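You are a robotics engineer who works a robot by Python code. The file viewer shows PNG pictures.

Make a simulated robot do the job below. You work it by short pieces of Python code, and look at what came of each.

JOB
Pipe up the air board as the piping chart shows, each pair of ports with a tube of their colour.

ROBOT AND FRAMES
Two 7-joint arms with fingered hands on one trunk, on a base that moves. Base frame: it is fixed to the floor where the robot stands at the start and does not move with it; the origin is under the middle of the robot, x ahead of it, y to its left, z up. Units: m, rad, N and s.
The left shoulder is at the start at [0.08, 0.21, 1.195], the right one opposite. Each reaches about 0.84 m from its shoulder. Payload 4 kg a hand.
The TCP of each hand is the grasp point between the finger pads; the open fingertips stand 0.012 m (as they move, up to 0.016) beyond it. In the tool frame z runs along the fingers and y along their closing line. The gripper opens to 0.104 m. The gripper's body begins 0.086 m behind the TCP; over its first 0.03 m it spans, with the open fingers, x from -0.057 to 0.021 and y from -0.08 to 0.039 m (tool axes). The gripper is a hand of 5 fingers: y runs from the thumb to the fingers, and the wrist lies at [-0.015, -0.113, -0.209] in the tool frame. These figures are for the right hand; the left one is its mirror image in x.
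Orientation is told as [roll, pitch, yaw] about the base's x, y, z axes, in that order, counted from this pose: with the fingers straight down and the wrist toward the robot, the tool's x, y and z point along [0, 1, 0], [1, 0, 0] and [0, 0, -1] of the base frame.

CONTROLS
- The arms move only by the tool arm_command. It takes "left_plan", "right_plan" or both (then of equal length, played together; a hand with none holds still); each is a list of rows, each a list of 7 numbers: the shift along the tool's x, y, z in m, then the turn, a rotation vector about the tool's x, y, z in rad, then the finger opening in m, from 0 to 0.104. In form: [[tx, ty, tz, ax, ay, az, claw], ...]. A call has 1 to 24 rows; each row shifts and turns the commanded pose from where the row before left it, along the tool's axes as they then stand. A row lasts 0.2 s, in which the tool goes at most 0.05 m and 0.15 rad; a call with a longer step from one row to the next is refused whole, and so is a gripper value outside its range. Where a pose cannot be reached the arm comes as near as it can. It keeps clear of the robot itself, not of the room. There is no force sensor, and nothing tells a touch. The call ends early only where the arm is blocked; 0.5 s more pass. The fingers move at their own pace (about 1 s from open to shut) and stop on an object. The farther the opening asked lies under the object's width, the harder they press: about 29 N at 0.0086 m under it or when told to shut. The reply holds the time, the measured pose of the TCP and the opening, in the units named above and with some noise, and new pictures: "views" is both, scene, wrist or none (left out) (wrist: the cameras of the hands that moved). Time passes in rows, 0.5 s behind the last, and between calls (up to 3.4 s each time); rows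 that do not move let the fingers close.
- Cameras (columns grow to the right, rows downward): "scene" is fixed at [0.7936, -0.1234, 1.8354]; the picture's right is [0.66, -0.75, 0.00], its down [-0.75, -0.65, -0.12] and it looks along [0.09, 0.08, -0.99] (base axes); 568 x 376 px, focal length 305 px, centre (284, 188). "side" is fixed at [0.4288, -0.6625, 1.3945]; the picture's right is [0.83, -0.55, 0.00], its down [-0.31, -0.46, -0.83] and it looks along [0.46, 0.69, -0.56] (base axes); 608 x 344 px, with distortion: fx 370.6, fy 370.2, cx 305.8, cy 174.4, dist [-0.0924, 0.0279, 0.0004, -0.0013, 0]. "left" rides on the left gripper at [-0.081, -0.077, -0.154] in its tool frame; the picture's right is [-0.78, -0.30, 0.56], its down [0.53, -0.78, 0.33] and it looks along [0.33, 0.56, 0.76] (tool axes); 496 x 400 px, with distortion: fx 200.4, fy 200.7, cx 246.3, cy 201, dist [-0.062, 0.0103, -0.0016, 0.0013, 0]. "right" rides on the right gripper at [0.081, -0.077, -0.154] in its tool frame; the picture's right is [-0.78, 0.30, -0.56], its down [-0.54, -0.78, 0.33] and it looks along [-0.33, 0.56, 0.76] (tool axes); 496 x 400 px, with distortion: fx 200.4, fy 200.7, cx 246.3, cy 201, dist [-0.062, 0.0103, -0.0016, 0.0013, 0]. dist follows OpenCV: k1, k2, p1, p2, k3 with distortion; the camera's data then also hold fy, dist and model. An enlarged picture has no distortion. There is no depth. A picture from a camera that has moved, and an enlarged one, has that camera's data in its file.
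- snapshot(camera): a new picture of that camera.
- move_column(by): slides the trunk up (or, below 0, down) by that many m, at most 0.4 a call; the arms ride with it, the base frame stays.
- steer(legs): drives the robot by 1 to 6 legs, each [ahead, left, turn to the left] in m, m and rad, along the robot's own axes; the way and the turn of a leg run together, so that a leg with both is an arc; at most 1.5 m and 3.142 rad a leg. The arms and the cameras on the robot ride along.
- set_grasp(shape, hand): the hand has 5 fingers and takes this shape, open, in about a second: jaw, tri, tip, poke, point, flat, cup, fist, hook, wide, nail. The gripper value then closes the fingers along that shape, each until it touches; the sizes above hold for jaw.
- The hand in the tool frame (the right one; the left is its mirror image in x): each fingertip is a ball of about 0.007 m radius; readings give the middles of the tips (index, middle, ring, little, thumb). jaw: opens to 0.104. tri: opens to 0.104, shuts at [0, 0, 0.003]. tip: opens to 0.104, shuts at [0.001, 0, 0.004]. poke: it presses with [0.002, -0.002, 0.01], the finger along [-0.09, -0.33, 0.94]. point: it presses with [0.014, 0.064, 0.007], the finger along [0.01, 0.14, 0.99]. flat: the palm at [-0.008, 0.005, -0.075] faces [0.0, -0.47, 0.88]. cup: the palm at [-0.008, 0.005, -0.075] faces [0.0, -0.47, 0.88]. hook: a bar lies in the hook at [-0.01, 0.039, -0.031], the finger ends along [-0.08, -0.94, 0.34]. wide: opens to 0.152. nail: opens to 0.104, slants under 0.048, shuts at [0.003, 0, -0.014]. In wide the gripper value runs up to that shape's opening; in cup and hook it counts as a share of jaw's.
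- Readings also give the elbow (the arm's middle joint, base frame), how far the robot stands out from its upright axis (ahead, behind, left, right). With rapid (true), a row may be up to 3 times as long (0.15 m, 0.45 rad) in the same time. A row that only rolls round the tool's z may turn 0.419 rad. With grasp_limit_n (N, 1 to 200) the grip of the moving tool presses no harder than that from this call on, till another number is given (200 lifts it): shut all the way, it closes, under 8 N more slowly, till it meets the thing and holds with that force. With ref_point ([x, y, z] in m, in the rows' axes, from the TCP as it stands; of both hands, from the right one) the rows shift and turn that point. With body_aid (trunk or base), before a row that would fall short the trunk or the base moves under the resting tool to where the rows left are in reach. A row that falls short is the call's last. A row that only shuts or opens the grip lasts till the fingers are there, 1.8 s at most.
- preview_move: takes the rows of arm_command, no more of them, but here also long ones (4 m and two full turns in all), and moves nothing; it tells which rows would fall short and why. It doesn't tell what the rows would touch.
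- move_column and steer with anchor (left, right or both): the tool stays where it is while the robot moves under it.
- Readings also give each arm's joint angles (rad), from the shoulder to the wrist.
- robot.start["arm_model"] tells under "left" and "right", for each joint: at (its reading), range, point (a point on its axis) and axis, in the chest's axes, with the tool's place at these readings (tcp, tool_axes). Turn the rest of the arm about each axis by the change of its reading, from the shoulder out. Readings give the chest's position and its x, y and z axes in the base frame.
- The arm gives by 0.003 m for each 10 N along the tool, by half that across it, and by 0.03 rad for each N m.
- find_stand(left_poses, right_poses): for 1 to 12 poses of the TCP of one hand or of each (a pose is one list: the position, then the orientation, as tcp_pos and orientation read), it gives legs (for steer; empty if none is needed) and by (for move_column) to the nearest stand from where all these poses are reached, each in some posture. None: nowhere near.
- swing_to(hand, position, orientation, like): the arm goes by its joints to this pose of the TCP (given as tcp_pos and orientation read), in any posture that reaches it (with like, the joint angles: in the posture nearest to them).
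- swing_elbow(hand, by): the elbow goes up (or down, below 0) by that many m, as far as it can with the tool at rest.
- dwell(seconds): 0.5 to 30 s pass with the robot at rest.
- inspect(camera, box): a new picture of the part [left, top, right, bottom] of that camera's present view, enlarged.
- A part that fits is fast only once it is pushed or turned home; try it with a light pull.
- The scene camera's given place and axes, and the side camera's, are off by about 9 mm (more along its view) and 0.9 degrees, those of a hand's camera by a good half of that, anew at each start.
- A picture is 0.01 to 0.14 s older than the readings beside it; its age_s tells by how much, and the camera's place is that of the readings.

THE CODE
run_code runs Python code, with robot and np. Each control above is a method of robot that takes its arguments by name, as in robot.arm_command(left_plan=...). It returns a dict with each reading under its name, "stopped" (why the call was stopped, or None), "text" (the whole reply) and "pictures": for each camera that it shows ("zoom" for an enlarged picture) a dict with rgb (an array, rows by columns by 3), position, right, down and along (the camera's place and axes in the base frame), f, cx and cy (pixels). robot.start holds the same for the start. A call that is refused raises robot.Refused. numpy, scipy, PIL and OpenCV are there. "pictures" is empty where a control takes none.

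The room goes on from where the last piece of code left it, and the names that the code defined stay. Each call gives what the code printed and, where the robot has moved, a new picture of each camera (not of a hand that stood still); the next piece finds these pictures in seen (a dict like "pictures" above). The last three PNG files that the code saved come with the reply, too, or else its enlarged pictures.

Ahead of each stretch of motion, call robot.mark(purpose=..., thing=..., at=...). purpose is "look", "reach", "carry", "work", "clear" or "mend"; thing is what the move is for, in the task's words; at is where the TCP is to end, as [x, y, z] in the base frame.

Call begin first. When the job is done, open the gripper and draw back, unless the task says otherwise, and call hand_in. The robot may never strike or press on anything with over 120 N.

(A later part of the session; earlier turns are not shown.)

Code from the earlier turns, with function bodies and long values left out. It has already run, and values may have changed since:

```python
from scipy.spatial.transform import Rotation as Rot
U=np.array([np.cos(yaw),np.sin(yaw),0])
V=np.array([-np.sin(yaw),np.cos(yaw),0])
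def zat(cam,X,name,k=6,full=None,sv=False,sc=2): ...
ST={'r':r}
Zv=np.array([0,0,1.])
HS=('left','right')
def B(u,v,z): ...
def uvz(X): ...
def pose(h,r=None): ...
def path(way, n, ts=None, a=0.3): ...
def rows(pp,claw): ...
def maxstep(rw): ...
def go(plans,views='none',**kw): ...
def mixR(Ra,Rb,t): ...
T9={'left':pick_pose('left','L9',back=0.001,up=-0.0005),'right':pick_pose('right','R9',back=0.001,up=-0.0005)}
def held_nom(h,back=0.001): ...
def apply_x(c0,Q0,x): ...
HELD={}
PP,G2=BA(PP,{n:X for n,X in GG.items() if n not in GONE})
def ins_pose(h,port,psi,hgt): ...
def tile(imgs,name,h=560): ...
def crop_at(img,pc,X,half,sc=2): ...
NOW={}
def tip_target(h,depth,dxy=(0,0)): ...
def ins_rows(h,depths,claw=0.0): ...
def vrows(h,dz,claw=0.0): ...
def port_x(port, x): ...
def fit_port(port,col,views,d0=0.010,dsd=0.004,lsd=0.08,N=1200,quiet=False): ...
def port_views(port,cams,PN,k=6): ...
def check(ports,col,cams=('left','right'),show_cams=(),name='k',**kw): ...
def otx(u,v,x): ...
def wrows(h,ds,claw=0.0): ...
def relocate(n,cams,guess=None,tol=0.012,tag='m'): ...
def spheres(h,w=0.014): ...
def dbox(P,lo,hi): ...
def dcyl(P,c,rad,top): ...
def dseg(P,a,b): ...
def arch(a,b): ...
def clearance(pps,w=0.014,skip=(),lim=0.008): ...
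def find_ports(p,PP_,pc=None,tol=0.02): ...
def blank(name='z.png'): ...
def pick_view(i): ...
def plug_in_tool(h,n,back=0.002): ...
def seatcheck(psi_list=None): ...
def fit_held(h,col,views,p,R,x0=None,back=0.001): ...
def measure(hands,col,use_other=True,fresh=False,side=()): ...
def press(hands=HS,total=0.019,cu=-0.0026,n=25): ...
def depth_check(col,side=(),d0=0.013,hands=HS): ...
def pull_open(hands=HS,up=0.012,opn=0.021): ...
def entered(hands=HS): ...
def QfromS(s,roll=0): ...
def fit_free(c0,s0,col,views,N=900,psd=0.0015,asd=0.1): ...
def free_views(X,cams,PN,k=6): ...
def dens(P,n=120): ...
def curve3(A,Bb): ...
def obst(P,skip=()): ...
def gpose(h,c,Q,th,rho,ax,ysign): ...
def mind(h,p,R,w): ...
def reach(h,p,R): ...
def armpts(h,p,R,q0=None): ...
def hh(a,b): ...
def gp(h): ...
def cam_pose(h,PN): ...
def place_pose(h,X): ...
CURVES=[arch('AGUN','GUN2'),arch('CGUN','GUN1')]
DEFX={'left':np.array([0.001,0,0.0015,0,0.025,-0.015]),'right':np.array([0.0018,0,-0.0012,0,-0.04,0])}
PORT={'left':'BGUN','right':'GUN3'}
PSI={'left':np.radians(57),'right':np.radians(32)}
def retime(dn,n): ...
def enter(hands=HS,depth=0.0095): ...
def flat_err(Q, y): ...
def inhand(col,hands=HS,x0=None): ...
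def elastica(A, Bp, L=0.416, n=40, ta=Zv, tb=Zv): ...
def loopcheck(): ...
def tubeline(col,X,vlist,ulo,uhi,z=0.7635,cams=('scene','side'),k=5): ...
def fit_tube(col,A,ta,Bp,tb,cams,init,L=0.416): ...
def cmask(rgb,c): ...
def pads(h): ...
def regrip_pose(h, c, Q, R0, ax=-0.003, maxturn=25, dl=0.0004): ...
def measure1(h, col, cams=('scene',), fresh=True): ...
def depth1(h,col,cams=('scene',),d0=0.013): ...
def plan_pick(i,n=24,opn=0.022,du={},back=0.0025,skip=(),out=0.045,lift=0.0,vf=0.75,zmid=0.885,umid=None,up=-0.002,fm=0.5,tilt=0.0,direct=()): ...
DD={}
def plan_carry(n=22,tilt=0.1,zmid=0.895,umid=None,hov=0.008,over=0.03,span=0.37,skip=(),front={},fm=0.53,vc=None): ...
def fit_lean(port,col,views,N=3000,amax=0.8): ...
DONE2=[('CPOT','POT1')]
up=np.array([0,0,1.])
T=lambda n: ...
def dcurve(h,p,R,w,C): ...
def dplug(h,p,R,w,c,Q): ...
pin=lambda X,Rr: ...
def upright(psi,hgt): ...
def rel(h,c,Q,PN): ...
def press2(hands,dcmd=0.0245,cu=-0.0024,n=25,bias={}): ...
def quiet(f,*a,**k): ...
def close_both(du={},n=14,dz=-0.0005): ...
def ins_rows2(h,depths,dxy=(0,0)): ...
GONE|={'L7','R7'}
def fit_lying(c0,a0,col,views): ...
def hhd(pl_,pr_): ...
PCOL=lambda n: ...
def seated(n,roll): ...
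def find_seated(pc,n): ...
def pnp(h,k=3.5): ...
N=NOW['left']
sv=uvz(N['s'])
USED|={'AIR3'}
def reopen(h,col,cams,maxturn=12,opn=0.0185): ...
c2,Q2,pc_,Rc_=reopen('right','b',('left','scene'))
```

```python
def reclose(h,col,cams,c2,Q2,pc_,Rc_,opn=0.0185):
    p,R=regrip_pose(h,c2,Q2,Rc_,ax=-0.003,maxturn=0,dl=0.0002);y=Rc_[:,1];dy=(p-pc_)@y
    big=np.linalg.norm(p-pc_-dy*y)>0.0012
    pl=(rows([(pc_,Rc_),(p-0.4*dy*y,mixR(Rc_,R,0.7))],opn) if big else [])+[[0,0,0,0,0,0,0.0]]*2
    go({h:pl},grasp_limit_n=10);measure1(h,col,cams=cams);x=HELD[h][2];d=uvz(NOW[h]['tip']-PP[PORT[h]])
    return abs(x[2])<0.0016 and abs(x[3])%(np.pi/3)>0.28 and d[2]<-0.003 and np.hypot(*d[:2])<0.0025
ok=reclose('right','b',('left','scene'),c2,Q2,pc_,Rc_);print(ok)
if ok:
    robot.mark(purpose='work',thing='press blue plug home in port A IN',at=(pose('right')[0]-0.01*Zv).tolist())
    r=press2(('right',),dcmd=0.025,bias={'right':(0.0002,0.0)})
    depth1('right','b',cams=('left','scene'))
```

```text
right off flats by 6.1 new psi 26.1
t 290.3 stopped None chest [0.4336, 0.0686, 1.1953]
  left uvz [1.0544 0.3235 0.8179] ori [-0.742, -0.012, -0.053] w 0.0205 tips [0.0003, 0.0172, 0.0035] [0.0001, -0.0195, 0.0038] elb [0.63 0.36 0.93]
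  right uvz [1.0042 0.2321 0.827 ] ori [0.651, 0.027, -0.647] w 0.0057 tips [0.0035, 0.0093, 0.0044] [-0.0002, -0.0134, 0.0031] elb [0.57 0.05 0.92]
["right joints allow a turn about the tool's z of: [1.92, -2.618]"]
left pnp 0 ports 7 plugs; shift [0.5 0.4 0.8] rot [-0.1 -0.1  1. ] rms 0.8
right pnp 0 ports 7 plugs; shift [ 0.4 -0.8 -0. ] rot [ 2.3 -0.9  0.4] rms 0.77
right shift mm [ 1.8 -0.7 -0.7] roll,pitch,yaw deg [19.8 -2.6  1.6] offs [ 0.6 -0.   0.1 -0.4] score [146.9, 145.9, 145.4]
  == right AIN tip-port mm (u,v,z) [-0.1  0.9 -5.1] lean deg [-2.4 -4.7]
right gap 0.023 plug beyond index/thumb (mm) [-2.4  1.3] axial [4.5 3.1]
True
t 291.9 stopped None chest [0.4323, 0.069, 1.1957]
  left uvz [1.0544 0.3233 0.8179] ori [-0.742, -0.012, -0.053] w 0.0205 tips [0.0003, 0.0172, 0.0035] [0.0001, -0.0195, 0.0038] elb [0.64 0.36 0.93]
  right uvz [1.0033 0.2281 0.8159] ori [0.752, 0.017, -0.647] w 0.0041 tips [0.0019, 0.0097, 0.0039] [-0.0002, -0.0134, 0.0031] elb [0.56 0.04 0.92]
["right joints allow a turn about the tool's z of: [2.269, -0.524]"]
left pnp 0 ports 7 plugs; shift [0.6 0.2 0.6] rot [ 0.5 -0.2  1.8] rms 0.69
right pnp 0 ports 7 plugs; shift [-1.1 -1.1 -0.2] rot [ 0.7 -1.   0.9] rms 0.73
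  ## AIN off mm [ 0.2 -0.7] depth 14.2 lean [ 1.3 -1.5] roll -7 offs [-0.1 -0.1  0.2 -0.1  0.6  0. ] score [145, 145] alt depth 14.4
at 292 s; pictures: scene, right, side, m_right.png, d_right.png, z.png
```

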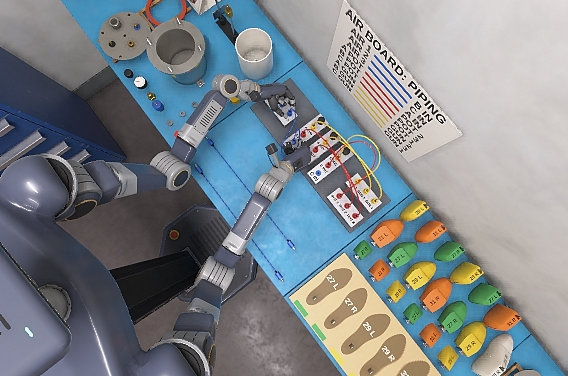

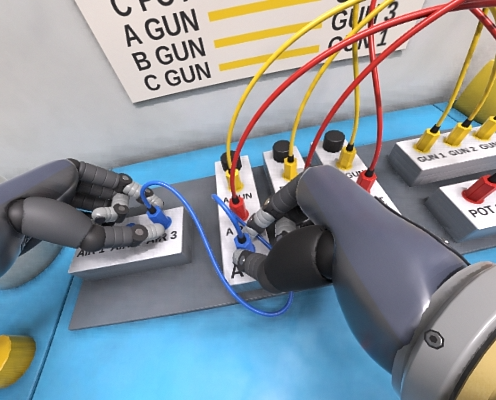

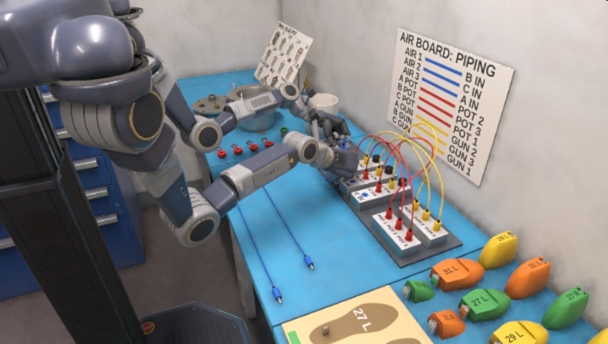

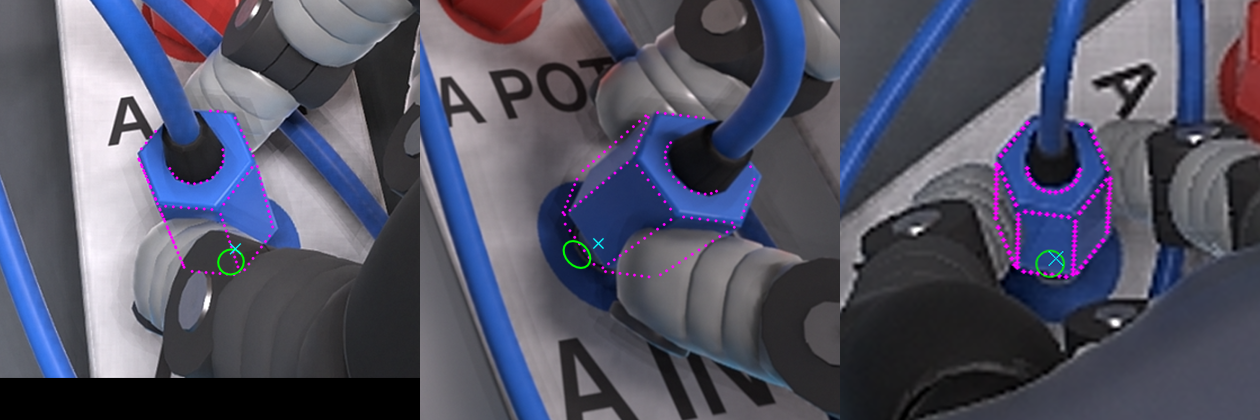

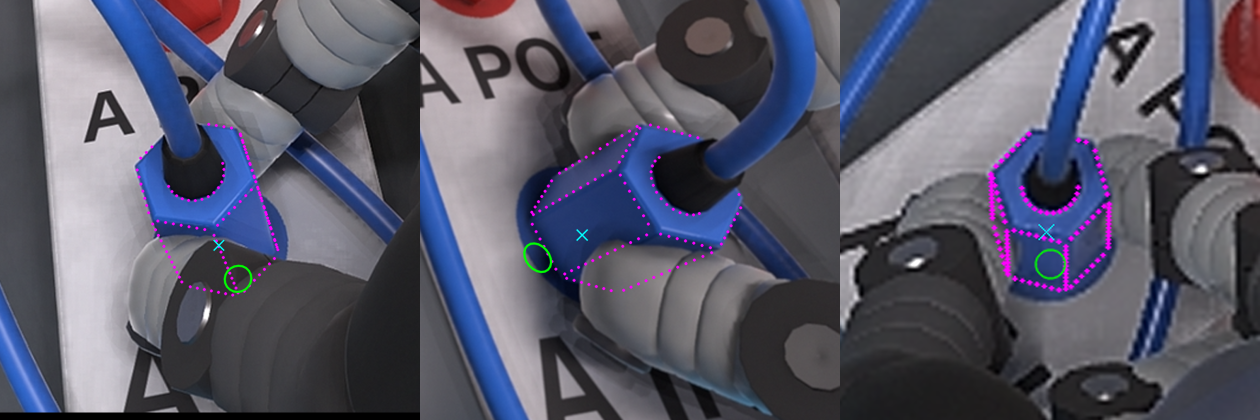

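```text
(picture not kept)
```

```python
robot.mark(purpose='work',thing='light pull on blue plug in port A IN, then let go',at=(pose('right')[0]+0.004*Zv).tolist())
r=pull_open(('right',),up=0.012)
depth1('right','b',cams=('left','scene'))
USED|={'AIN'};DONE2.append(('AIR3','AIN'))
CB1=fit_tube('b',T('AIR3'),up,T('AIN'),up,['left','right','scene'],[(1.06,0.31,0.875),(1.04,0.275,0.84),(0.98,0.27,0.78),(0.94,0.23,0.77),(0.98,0.19,0.78),(1.045,0.205,0.82),(1.035,0.23,0.875)]);print(CB1[::4].round(3))
plans=plan_pick(4,n=24,skip=('AIR3','AIN'),fm=0.55,zmid=0.88,opn=0.022,back=0.0025,vf=0.8);print(robot.preview_move(left_plan=plans['left'],right_plan=plans['right'])['text'][:200]);blank()
```

```text
t 293.7 stopped None chest [0.4323, 0.0696, 1.1948]
  left uvz [1.0545 0.3235 0.8177] ori [-0.742, -0.012, -0.053] w 0.0205 tips [0.0003, 0.0172, 0.0035] [0.0001, -0.0195, 0.0038] elb [0.64 0.36 0.93]
  right uvz [1.0016 0.2284 0.8189] ori [0.737, 0.024, -0.645] w 0.0223 tips [0.0002, 0.0182, 0.0043] [-0.0001, -0.0188, 0.0021] elb [0.55 0.04 0.92]
["right joints allow a turn about the tool's z of: [2.269, -0.524]"]
left pnp 0 ports 7 plugs; shift [0.6 0.5 0.7] rot [-0.1 -0.   1.1] rms 0.82
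right pnp 0 ports 7 plugs; shift [0.5 0.7 0.9] rot [ 2.2 -1.1  0.8] rms 0.75
  ## AIN off mm [0.6 0.4] depth 14.0 lean [1.6 1.3] roll -12 offs [ 0.1  0.   0.   0.2 -0.1 -0.2] score [169, 161] alt depth 14.2
[[1.053 0.32  0.832]
 [1.052 0.309 0.86 ]
 [1.045 0.289 0.86 ]
 [1.03  0.272 0.837]
 [1.006 0.265 0.816]
 [0.978 0.254 0.801]
 [0.957 0.239 0.799]
 [0.955 0.24  0.82 ]
 [0.977 0.24  0.84 ]
 [1.01  0.231 0.846]
 [1.023 0.237 0.861]
 [1.015 0.241 0.865]
 [1.003 0.233 0.841]]
left [0.024 0.139]
right [0.034 0.143]
 clear left {'blkAIR': (0.0064, 'tt', 0), 'table': (0.0046, 'idip', 24)}
 clear right {'table': (0.0046, 'idip', 24)}
 hand-hand 0.041 19
every row is in reach
left fingertips at the last pose, as now bent (base frame): [[0.859, 0.259, 0.766], [0.833, 0.229, 0.805], [0.83, 0.234, 0.824], [0.828, 0.237, 0.836], [0.823, 0.265, 0.767]]
rig
at 294 s; pictures: scene, right, side, d_right.png, a.png, z.png
```

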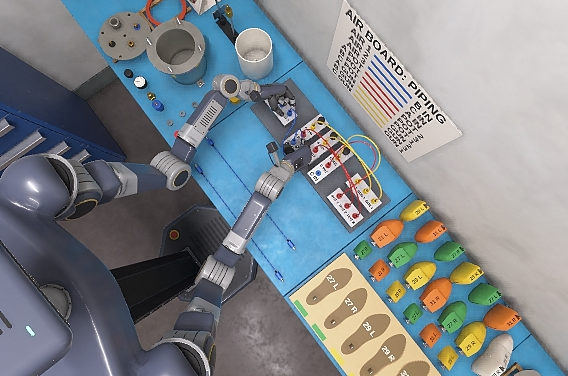

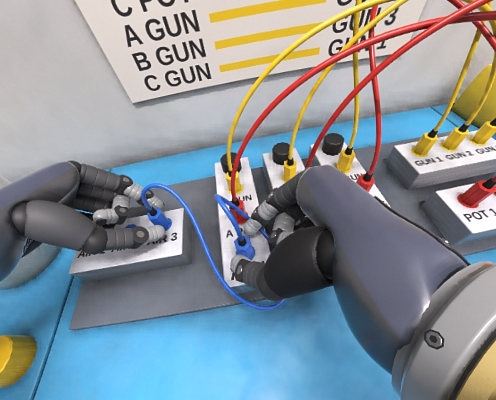

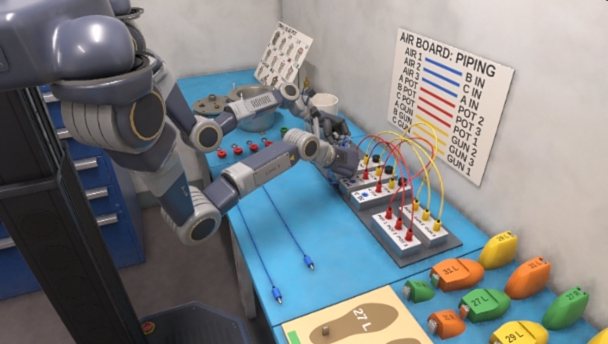

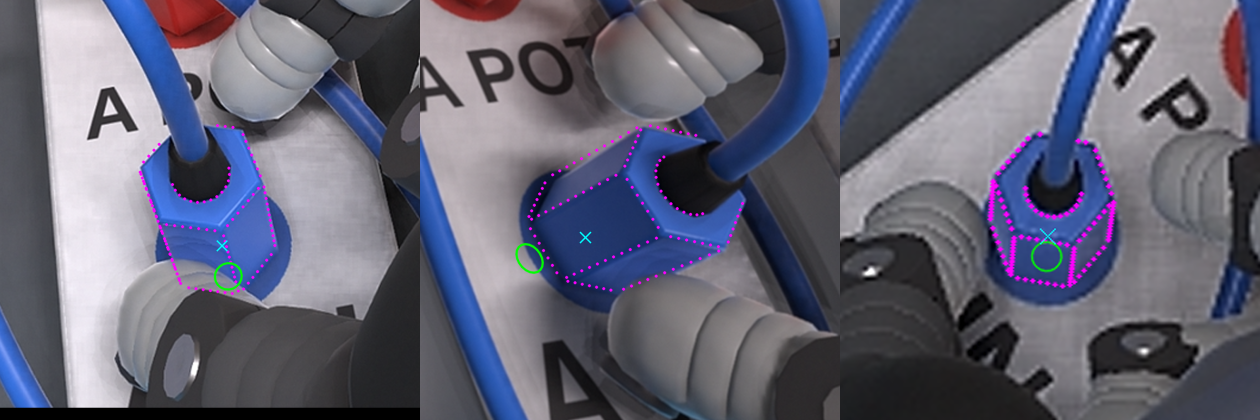

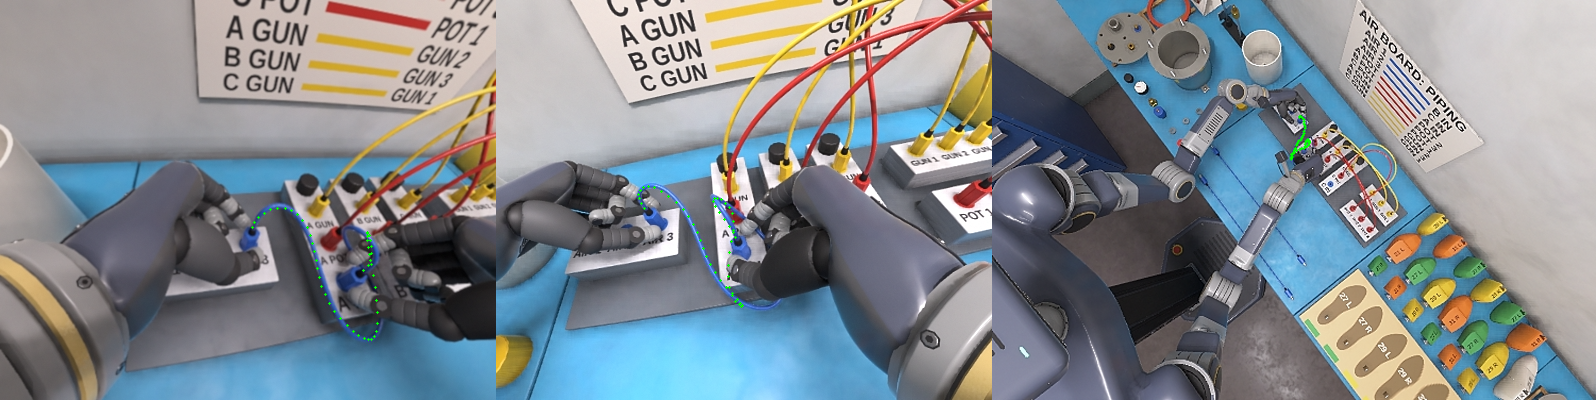

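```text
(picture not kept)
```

```python
robot.mark(purpose='reach',thing='plugs of a blue tube (for AIR 2 - C IN)',at=T9['left'][0].tolist())
r=go(plans,grasp_limit_n=8)
pick_view(4)
for h in HS: DD[h]=plug_in_tool(h,h[0].upper()+'4');print(h,'cmd',uvz(T9[h][0]))
ims=[np.asarray(zat(cam,B(1.02,0.25,0.82),'tmp',k=k_)['rgb']).astype(np.uint8) for cam,k_ in(('scene',4),('side',4))];tile(ims,'b.png',480);blank()
```

```text
t 299.0 stopped None chest [0.4302, 0.0698, 1.1944]
  left uvz [0.7737 0.4151 0.7708] ori [0.873, 0.004, -0.182] w 0.0247 tips [0.0007, 0.018, 0.0042] [0.0001, -0.0195, 0.0038] elb [0.39 0.39 0.91]
  right uvz [ 0.783  -0.0322  0.7692] ori [-0.871, -0.008, -0.176] w 0.0207 tips [0.0004, 0.0167, 0.0039] [-0.0013, -0.0186, 0.0033] elb [ 0.46 -0.1   0.9 ]
["left joints allow a turn about the tool's z of: [1.92, -1.222]", "right joints allow a turn about the tool's z of: [2.269, -1.92]"]
left tips-plug [[15.6, -1.0, 1.0], [-21.9, -2.1, 0.9]]
right tips-plug [[18.3, 1.4, -1.1], [-17.0, 0.2, 0.4]]
left L4 plug - pinch mm (u,v,z) [ 1.8  2.7 -0.9] cam-based tcp [0.7756 0.4146 0.7682] img shift [ 0.7 -2.5]
left cmd [0.7764 0.4149 0.7678]
right R4 plug - pinch mm (u,v,z) [-0.2 -2.8  0.3] cam-based tcp [ 0.7826 -0.0306  0.7691] img shift [ 0.4 -0.4]
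right cmd [ 0.7818 -0.0309  0.7678]
at 299 s; pictures: scene, right, left, side, a.png, b.png, z.png
```

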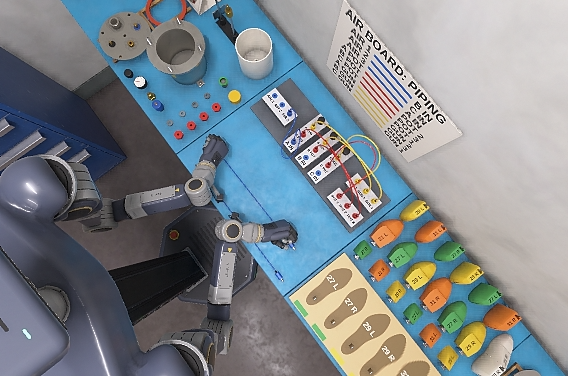

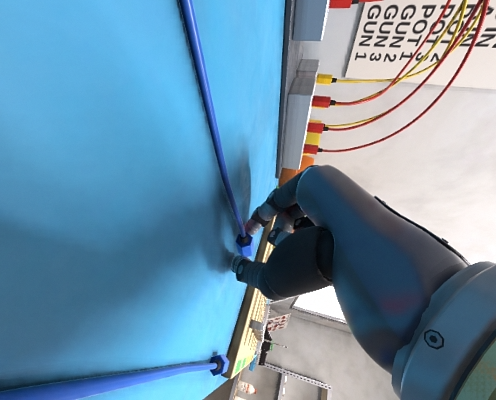

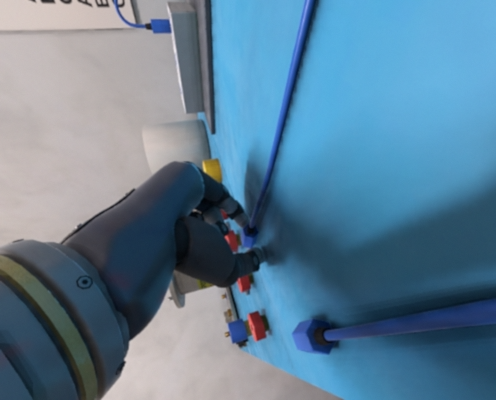

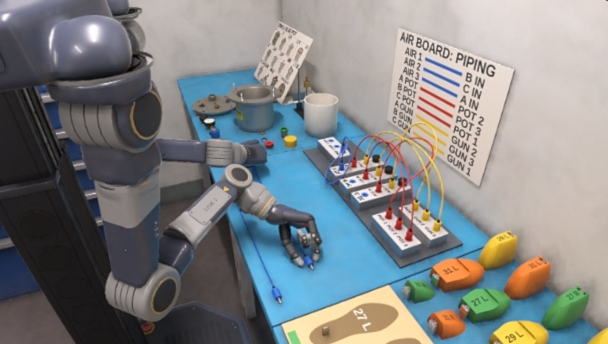

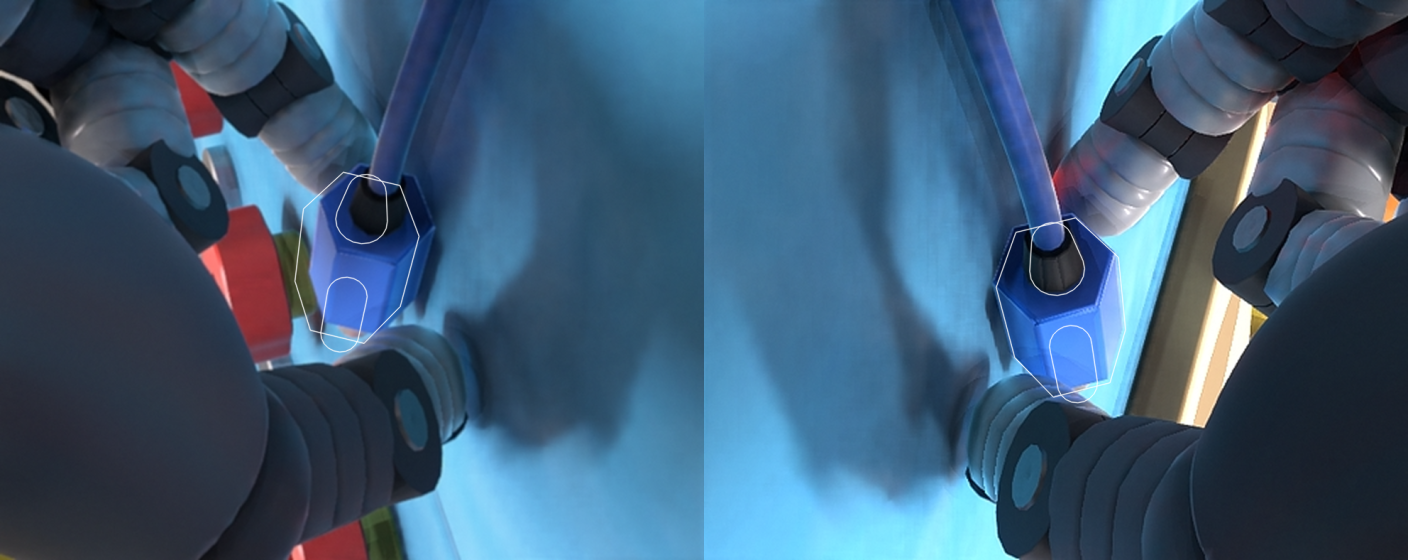

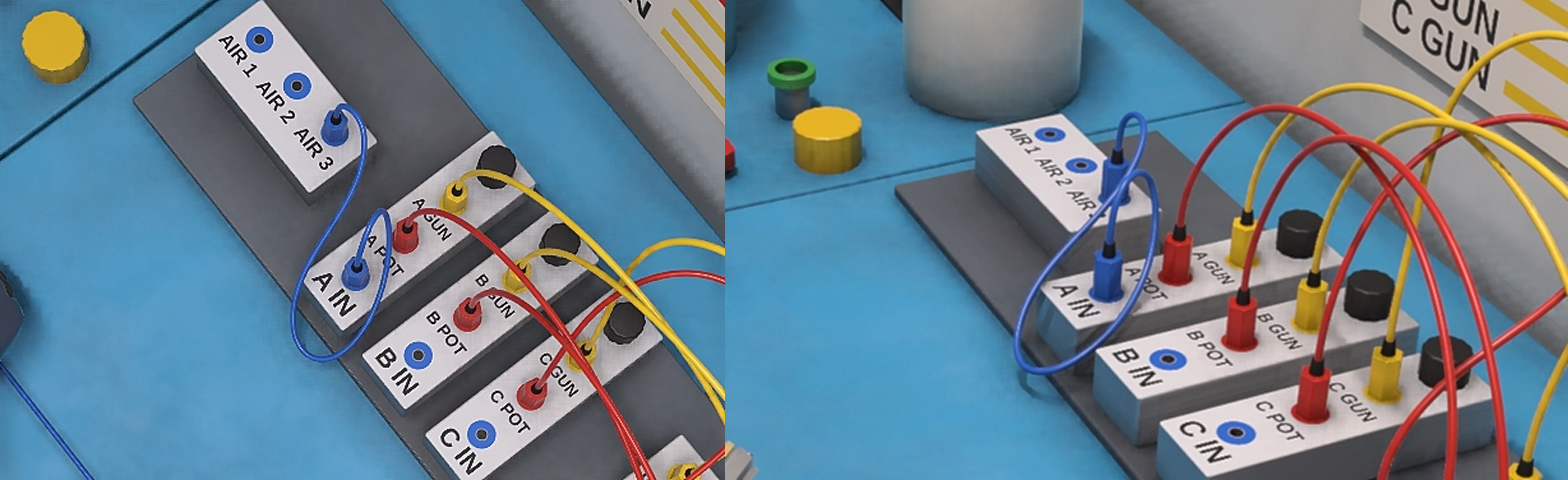

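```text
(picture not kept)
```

```python
def close_both(du={},n=9,dz={}):
    plans={h:wrows(h,[(du.get(h,0),0,dz.get(h,-0.0005)),(0,0,0),(0,0,0)],0.0) for h in HS}
    for h in HS: T9[h]=(T9[h][0]+du.get(h,0)*U+dz.get(h,-0.0005)*Zv,T9[h][1])
    return go(plans,grasp_limit_n=n)
def plan_carry(n=22,tilt=0.1,zmid=0.895,umid=None,hov=0.008,over=0.03,span=0.36,skip=(),front={},fm=0.53,vc=None):
    pps={};E={}
    for h in HS:
        c,Q=apply_x(*held_nom(h),DEFX[h]);HELD[h]=(c,Q,DEFX[h]);E[h]=ins_pose(h,PORT[h],PSI[h],hov)
    v0={h:uvz(T9[h][0])[1] for h in HS};v1={h:uvz(E[h][0])[1] for h in HS}
    s0=v0['left']-v0['right'];s1=v1['left']-v1['right'];sp=min(span,0.5*(s0+s1)+0.03);vc=0.25*(sum(v0.values())+sum(v1.values())) if vc is None else vc
    for h in HS:
        sg=1 if h=='left' else -1;p0,R0=T9[h];p,R=E[h];Rt=Rot.from_rotvec(V*tilt).as_matrix()
        um=umid or 0.55*uvz(p0)[0]+0.45*uvz(p)[0];ov=over[h] if isinstance(over,dict) else over
        pps[h]=path([(p0+0.003*Zv-sg*0.003*V,R0),(p0+0.035*Zv-sg*0.009*V,mixR(R0,R,0.1)),(B(um,vc+sg*sp/2,zmid),Rt@mixR(R0,R,fm)),(p+ov*Zv-front.get(h,0)*U,R),(p,R)],120,ts=[0,0.13,0.5,0.87,1],a=0.15)
    pps=retime(pps,n)
    for h in HS: sg=1 if h=='left' else -1;p0,R0=T9[h];pps[h]=[(p0,R0),(p0+0.0012*Zv-sg*0.0018*V,R0)]+pps[h]
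    plans={h:rows(pps[h],0.0) for h in HS};print([np.round(maxstep(p),3) for p in plans.values()])
    print('span',[round(float(np.linalg.norm(a[0]-b[0])),3) for a,b in zip(pps['left'],pps['right'])][:14])
    clearance(pps,0.014,skip=skip);ST['pps']=pps
    return plans
r=close_both({'left':0.0012},dz={'left':-0.001})
inhand('b')
for h in HS: pads(h)
CB1=np.array([uvz(PP['AIR3'])+[0,0,0.032],(1.052,0.309,0.86),(1.045,0.289,0.86),(1.03,0.272,0.837),(1.006,0.265,0.816),(0.975,0.255,0.795),(0.95,0.235,0.78),(0.95,0.205,0.775),(0.985,0.197,0.79),(1.025,0.205,0.815),(1.04,0.22,0.85),(1.025,0.232,0.868),(1.003,0.232,0.845)])
CB1=np.array([np.interp(np.linspace(0,12,60),np.arange(13),CB1[:,k]) for k in range(3)]).T;CURVES.append(CB1)
GONE|={'L4','R4'};PORT.update(left='AIR2',right='CIN');PSI.update(left=np.radians(20),right=np.radians(48))
DEFX['left'][:]=[0.002,0.0003,0.001,0,0.03,-0.015];DEFX['right'][:]=[0.002,0.0005,-0.001,0,-0.03,-0.01]
plans=plan_carry(tilt=-0.08,zmid=0.885,umid=0.89,over={'left':0.028,'right':0.025},front={'left':0.005,'right':0.02},fm=0.57);print(robot.preview_move(left_plan=plans['left'],right_plan=plans['right'])['text'][:200])
```

```text
t 300.1 stopped None chest [0.4305, 0.0698, 1.1943]
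  left uvz [0.7777 0.4154 0.7694] ori [0.874, 0.001, -0.182] w 0.0204 tips [-0.0006, 0.0131, 0.0029] [0.0008, -0.0139, 0.0017] elb [0.39 0.39 0.91]
  right uvz [ 0.7854 -0.0312  0.7706] ori [-0.871, -0.013, -0.173] w 0.0081 tips [0.0003, 0.0144, 0.0052] [0.0, -0.0108, 0.0032] elb [ 0.46 -0.1   0.9 ]
["left joints allow a turn about the tool's z of: [1.92, -1.222]", "right joints allow a turn about the tool's z of: [2.269, -1.92]"]
left shift mm [ 0.8 -0.1  0.1] roll,pitch,yaw deg [ 2.1  0.4 -0.1] offs [] score [46.6, 46.6, 45.3]
right shift mm [-0.9  1.8 -1.7] roll,pitch,yaw deg [-5.2  7.6 -1.6] offs [] score [35.9, 33.5, 33.3]
left gap 0.0271 plug beyond index/thumb (mm) [0.1 2. ] axial [2.8 2.8]
right gap 0.0253 plug beyond index/thumb (mm) [0.5 2. ] axial [-0.8  0.5]
[array([0.028, 0.125]), array([0.025, 0.133])]
span [0.446, 0.442, 0.44, 0.439, 0.436, 0.431, 0.426, 0.419, 0.411, 0.402, 0.392, 0.381, 0.371, 0.36]
 clear left {'table': (0.0036, 'idip', 0)}
 clear right {'table': (0.0041, 'idip', 0)}
 hand-hand 0.032 5
every row is in reach
left fingertips at the last pose, as now bent (base frame): [[1.117, 0.157, 0.838], [1.093, 0.2, 0.877], [1.088, 0.217, 0.871], [1.086, 0.228, 0.867], [1.09, 0.154, 0.838]]
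right
at 300 s; pictures: scene, right, left, side, a.png, b.png, z.png
```

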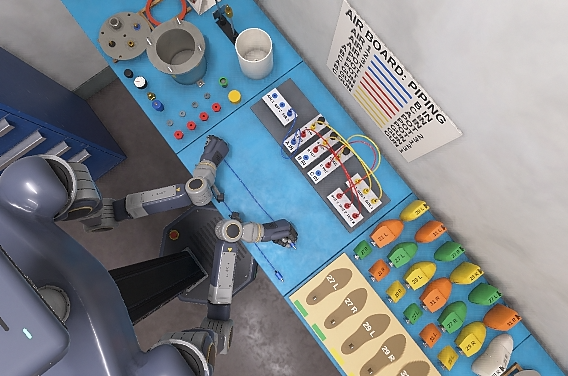

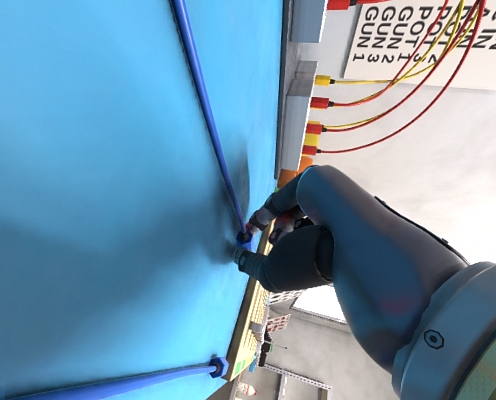

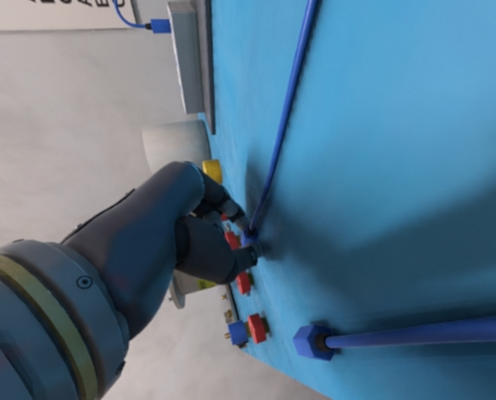

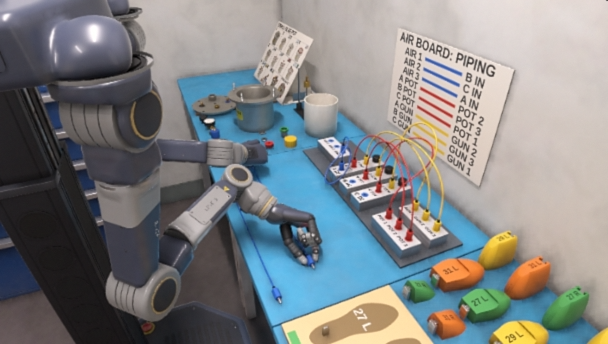

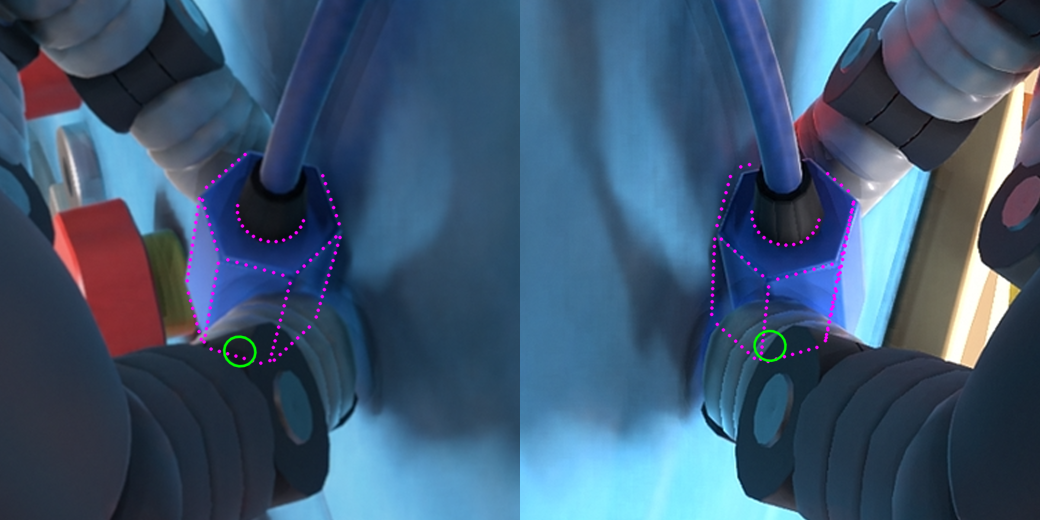

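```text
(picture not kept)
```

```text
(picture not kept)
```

```python
ds={'left':(0,-0.0015,0.002),'right':(0.001,0.0015,0.001)}
r=go({h:wrows(h,[ds[h],(0,0,0),(0,0,0)],0.0) for h in HS},grasp_limit_n=9)
for h in HS: T9[h]=(T9[h][0]+B(*ds[h]),T9[h][1])
inhand('b')
for h in HS: pads(h)
```

```text
t 301.9 stopped None chest [0.4303, 0.0694, 1.1943]
  left uvz [0.7764 0.414  0.7699] ori [0.873, 0.002, -0.184] w 0.0157 tips [-0.0016, 0.013, 0.0035] [0.0008, -0.0139, 0.0017] elb [0.39 0.39 0.91]
  right uvz [ 0.786  -0.0311  0.7694] ori [-0.872, -0.011, -0.177] w 0.008 tips [0.0003, 0.0144, 0.0052] [0.0, -0.0113, 0.0024] elb [ 0.46 -0.1   0.9 ]
["left joints allow a turn about the tool's z of: [1.92, -1.222]", "right joints allow a turn about the tool's z of: [2.269, -1.92]"]
left shift mm [1.3 0.2 0.9] roll,pitch,yaw deg [ 2.8 -0.1 -0.2] offs [] score [45.9, 45.7, 45.6]
right shift mm [-0.6  1.4 -1.8] roll,pitch,yaw deg [-4.6  7.6 -2. ] offs [] score [35.9, 35.2, 32.5]
left gap 0.0271 plug beyond index/thumb (mm) [-0.2  2.8] axial [3.5 3.3]
right gap 0.0259 plug beyond index/thumb (mm) [0.6 2.6] axial [-0.5  1.4]
at 302 s; pictures: scene, left, side, a.png, b.png, z.png
```

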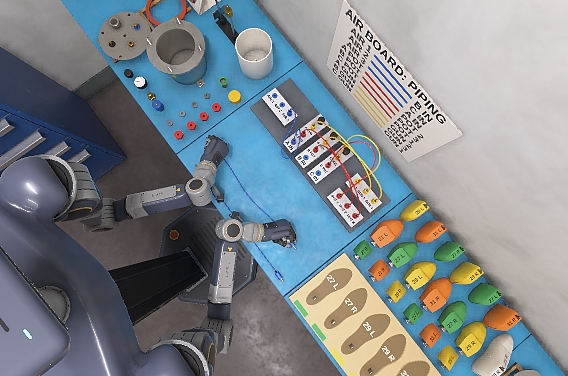

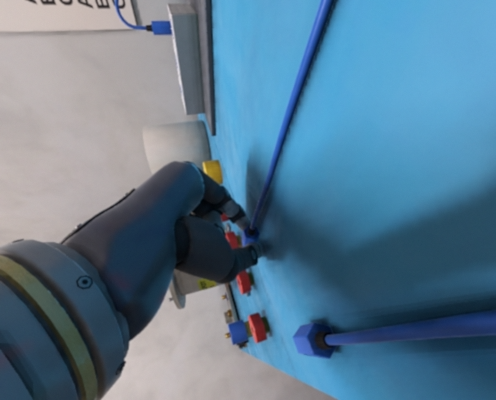

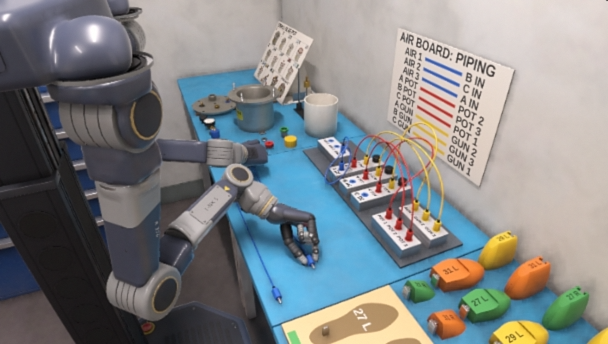

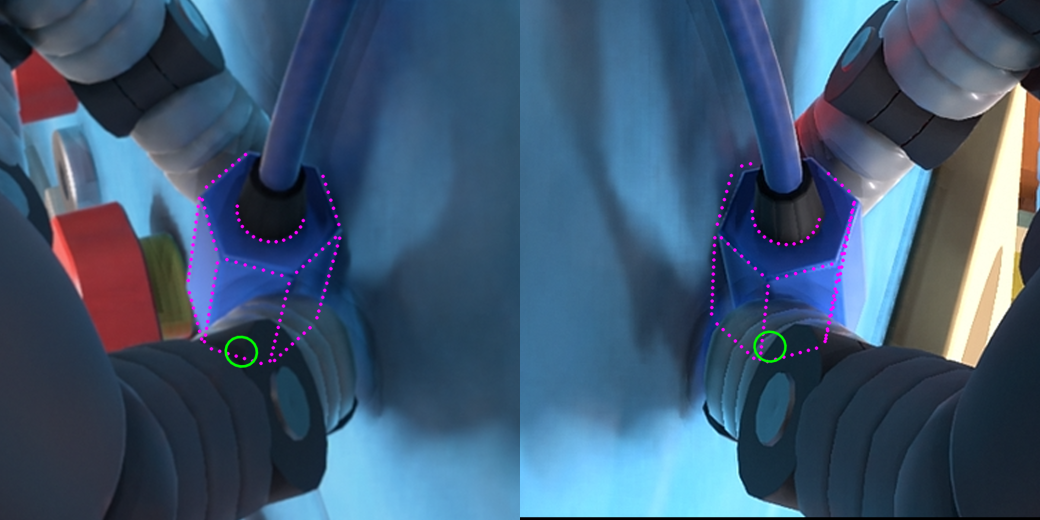

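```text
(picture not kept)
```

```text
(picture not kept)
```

```python
ds={'left':(0,-0.0004,0.0009),'right':(0,0.0004,0.001)}
r=go({h:wrows(h,[ds[h]]*4+[tuple(2*np.array(ds[h]))],0.0) for h in HS},grasp_limit_n=9)
for h in HS: T9[h]=(T9[h][0]+6*B(*ds[h]),T9[h][1])
inhand('b')
for h in HS: pads(h)
```

```text
t 303.4 stopped None chest [0.4316, 0.069, 1.1931]
  left uvz [0.7774 0.4107 0.7744] ori [0.873, 0.003, -0.186] w 0.0138 tips [-0.0016, 0.013, 0.0035] [0.0001, -0.0144, 0.0027] elb [0.39 0.39 0.91]
  right uvz [ 0.7851 -0.0281  0.7723] ori [-0.868, 0.001, -0.172] w 0.0074 tips [0.0005, 0.0119, 0.0044] [0.0002, -0.0135, 0.0029] elb [ 0.46 -0.1   0.9 ]
["left joints allow a turn about the tool's z of: [1.92, -1.222]", "right joints allow a turn about the tool's z of: [1.047, -3.491]"]
left shift mm [2.1 0.1 2. ] roll,pitch,yaw deg [-5.4  0.  -0.5] offs [] score [42.5, 42.4, 41.3]
right shift mm [ 2.4 -0.1 -0.5] roll,pitch,yaw deg [ 6.8  0.4 -0.5] offs [] score [38.4, 38.3, 38.2]
left gap 0.0275 plug beyond index/thumb (mm) [0.9 2.8] axial [4.3 3.8]
right gap 0.0254 plug beyond index/thumb (mm) [-0.3  0.9] axial [3.2 4.2]
at 304 s; pictures: scene, right, left, side, a.png, b.png, z.png
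```

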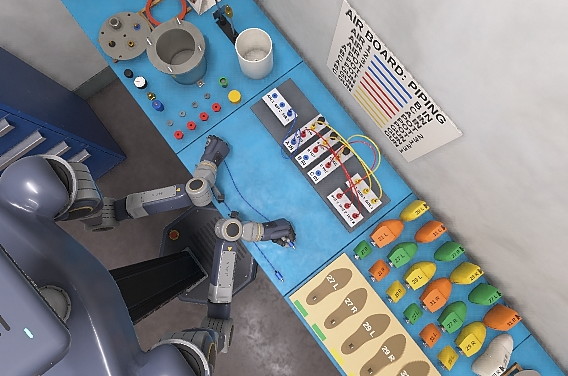

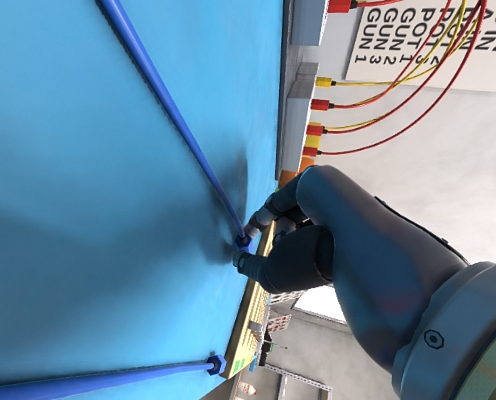

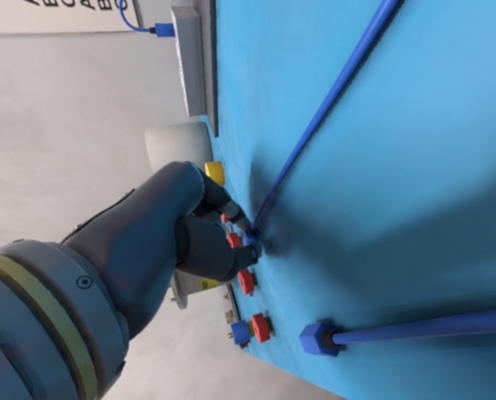

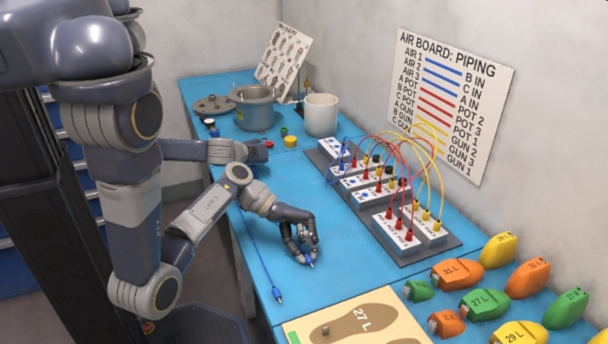

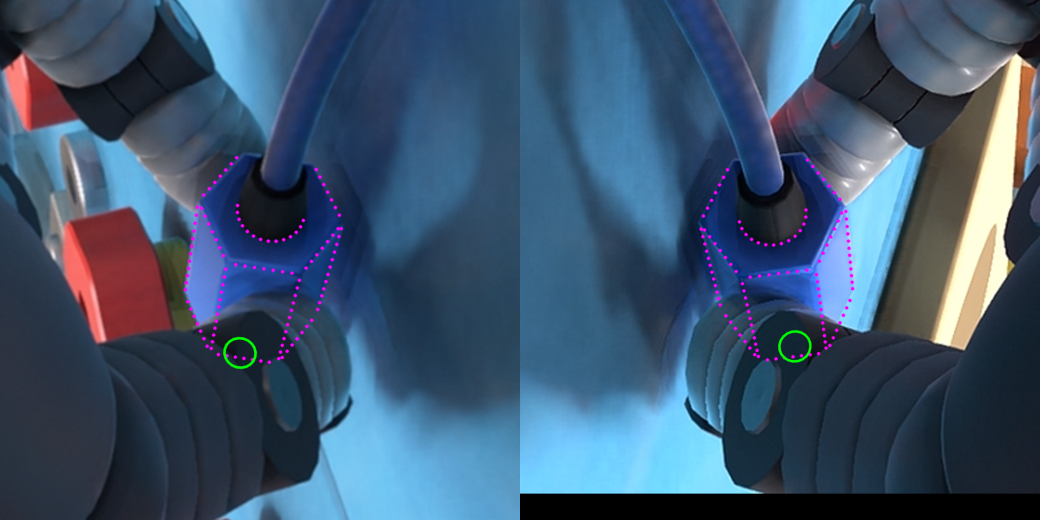

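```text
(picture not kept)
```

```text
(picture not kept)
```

```python
def plan_carry2(n=23,tilt=0.0,zmid=0.87,umid=None,hov=0.008,over=0.028,span=0.385,front={},fm=0.55):
    pps={};E={}
    for h in HS:
        c,Q=apply_x(*held_nom(h),DEFX[h]);HELD[h]=(c,Q,DEFX[h]);E[h]=ins_pose(h,PORT[h],PSI[h],hov)
    v0={h:uvz(T9[h][0])[1] for h in HS};v1={h:uvz(E[h][0])[1] for h in HS};vc=0.3*sum(v0.values())+0.2*sum(v1.values())
    for h in HS:
        sg=1 if h=='left' else -1;p0,R0=T9[h];p,R=E[h];Rt=Rot.from_rotvec(V*tilt).as_matrix()
        pps[h]=path([(p0,R0),(p0+0.03*Zv+0.006*U-sg*0.003*V,mixR(R0,R,0.14)),(B(umid,vc+sg*span/2,zmid),Rt@mixR(R0,R,fm)),(p+over*Zv-front.get(h,0)*U,R),(p,R)],120,ts=[0,0.15,0.47,0.87,1],a=0.15)
    pps=retime(pps,n);plans={h:rows(pps[h],0.0) for h in HS};print([np.round(maxstep(p),3) for p in plans.values()])
    print('span/angle',[(round(float(np.linalg.norm(a[0]-b[0])),3),round(float(np.degrees(np.arcsin(-(a[1]@HELD['left'][1][:,0])[2]))))) for a,b in zip(pps['left'],pps['right'])][::2])
    clearance(pps,0.014);ST['pps']=pps
    return plans
DEFX['left'][:]=[0.002,0.0002,0.002,0,0.03,-0.01];DEFX['right'][:]=[0.0024,0.0,-0.0007,0,-0.03,-0.01]
plans=plan_carry2(tilt=0.04,umid=0.87,front={'left':0.005,'right':0.02});t=robot.preview_move(left_plan=plans['left'],right_plan=plans['right'])['text'];print(t[:100])
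if 'every row is in reach' in t and min(hhd(a,b)[0] for a,b in zip(ST['pps']['left'],ST['pps']['right']))>0.015:
    robot.mark(purpose='carry',thing='blue tube to ports AIR 2 and C IN',at=ST['pps']['left'][-1][0].tolist())
    r=go(plans,grasp_limit_n=9)
    measure1('left','b',cams=('right','side','scene'));measure1('right','b',cams=('left','scene'))
```

```text
[array([0.028, 0.119]), array([0.02, 0.13])]
span/angle [(0.438, -2), (0.437, 2), (0.433, 10), (0.425, 20), (0.41, 32), (0.393, 43), (0.372, 55), (0.34, 68), (0.308, 80), (0.286, 89), (0.28, 90), (0.278, 90)]
 clear left {}
 clear right {}
 hand-hand 0.033 0
every row is in reach
left fingertips at the last pose, as now bent (base frame): [[1.117, 0.157, 0.
t 309.4 stopped None chest [0.4333, 0.0694, 1.1942]
  left uvz [1.0536 0.367  0.8391] ori [-0.726, 0.0, 0.154] w 0.0 tips [-0.0045, 0.0039, 0.0037] [0.0, -0.0048, 0.0027] elb [0.62 0.37 0.92]
  right uvz [1.0013 0.0927 0.8397] ori [0.733, -0.007, -1.024] w 0.0076 tips [-0.0006, 0.0126, 0.0049] [-0.0001, -0.0129, 0.003] elb [ 0.53 -0.01  0.9 ]
["left joints allow a turn about the tool's z of: [1.396, -2.094]", "right joints allow a turn about the tool's z of: [3.142, -0.698]"]
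left pnp 2 ports 7 plugs; shift [ 0.9 -0.8 -0.4] rot [ 0.5 -1.4  0.2] rms 0.67
right pnp 1 ports 7 plugs; shift [-0.5 -0.4  0.9] rot [-0.1 -0.   0.1] rms 0.57
left shift mm [ 2.6 -1.1 -1.8] roll,pitch,yaw deg [-6.3  8.5 -1.5] offs [-0.3  0.2 -0.1  0.2] score [9.7, 9.3, 4.9]
  == left AIR2 tip-port mm (u,v,z) [-3.5  6.8  7.5] lean deg [-3.7  6. ]
left gap 0.0098 plug beyond index/thumb (mm) [-5.3 -1.2] axial [6.5 4.4]
right shift mm [ 1.5  0.3 -0.9] roll,pitch,yaw deg [ 8.9  0.3 -0.2] offs [ 0.1 -0.5] score [103.9, 103.1, 103.1]
  == right CIN tip-port mm (u,v,z) [2.1 0.2 8.5] lean deg [1.8 1.4]
right gap 0.0256 plug beyond index/thumb (mm) [0.6 1.4] axial [1.2 2.9]
at 309 s; pictures: scene, right, left, side, m_left.png, m_right.png, z.png
```

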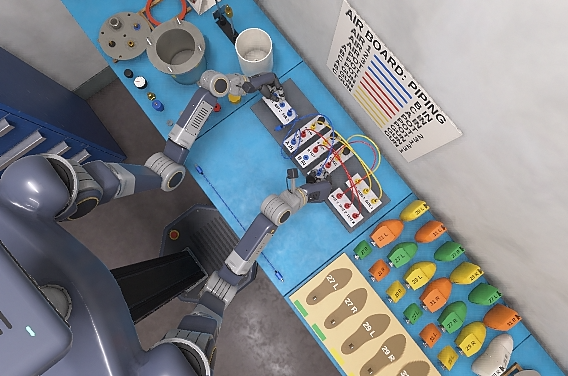

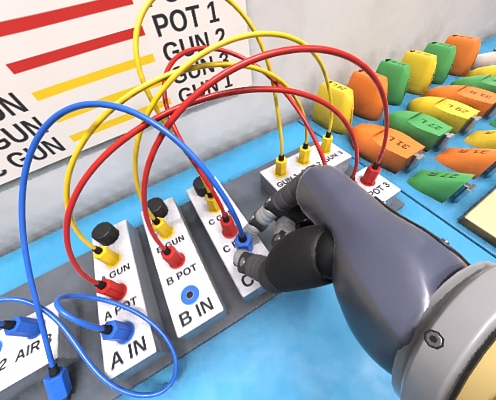

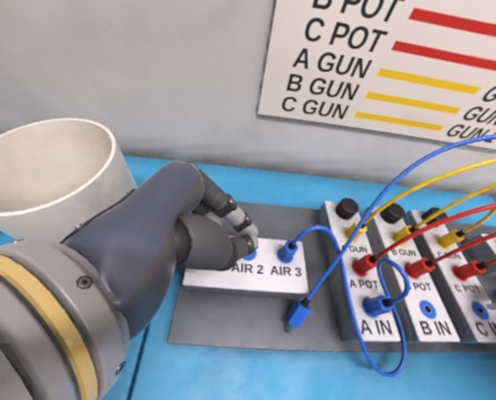

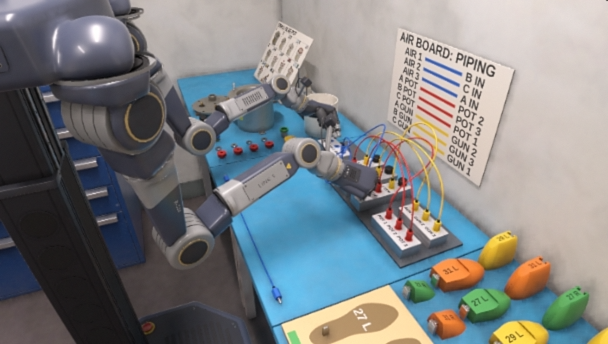

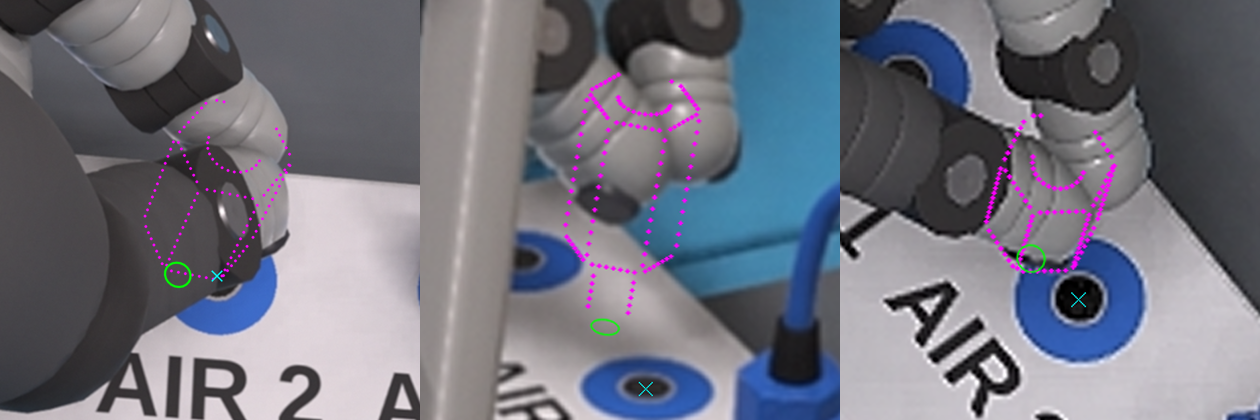

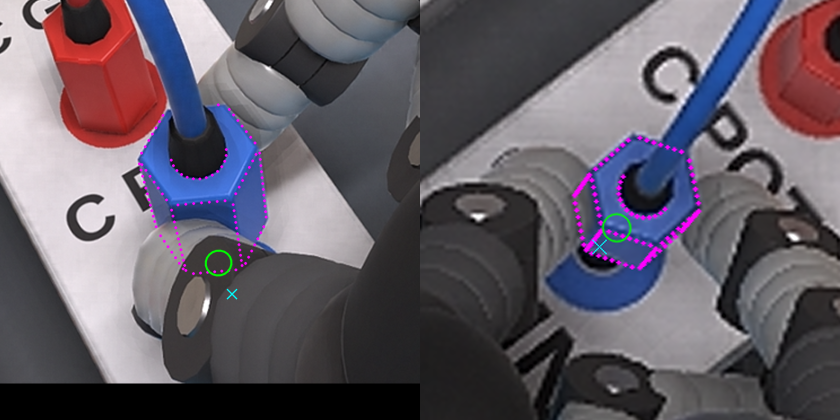

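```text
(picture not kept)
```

```python
robot.mark(purpose='work',thing='blue plug into port C IN',at=tip_target('right',0.006)[0].tolist())
N=NOW['right'];sv=uvz(N['s']);sv[0]*=0.6;N['s']=B(*sv)/np.linalg.norm(sv);N['tip']=N['tip']-0.0003*U
r=go({'right':ins_rows2('right',[-0.005,-0.002,0.001,0.0035,0.005,0.0056],(0.0003,0.0002))},grasp_limit_n=9)
measure1('right','b',cams=('scene',),fresh=False);entered(('right',))
```

```text
t 310.9 stopped None chest [0.4332, 0.0693, 1.1942]
  left uvz [1.0531 0.3671 0.8393] ori [-0.726, 0.0, 0.154] w 0.0 tips [-0.0045, 0.0039, 0.0037] [0.0, -0.0048, 0.0027] elb [0.62 0.37 0.92]
  right uvz [1.0002 0.0935 0.8257] ori [0.704, -0.014, -1.024] w 0.0071 tips [-0.0006, 0.0126, 0.0049] [0.0004, -0.0126, 0.0032] elb [ 0.53 -0.01  0.9 ]
["right joints allow a turn about the tool's z of: [2.967, -0.698]"]
right pnp 1 ports 7 plugs; shift [-0.4 -0.2 -1. ] rot [-0.7  0.6  0.4] rms 0.64
right shift mm [ 0.7  0.6 -1.4] roll,pitch,yaw deg [14.  -1.6 -0.6] offs [-0.1 -0.3] score [101.7, 101.7, 101.7]
  == right CIN tip-port mm (u,v,z) [ 0.2 -0.4 -3.9] lean deg [-0.9 -1. ]
right gap 0.0253 plug beyond index/thumb (mm) [1.1 1.4] axial [0.4 2.4]
entered True
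at 311 s; pictures: scene, right, side, m_right.png, z.png
```

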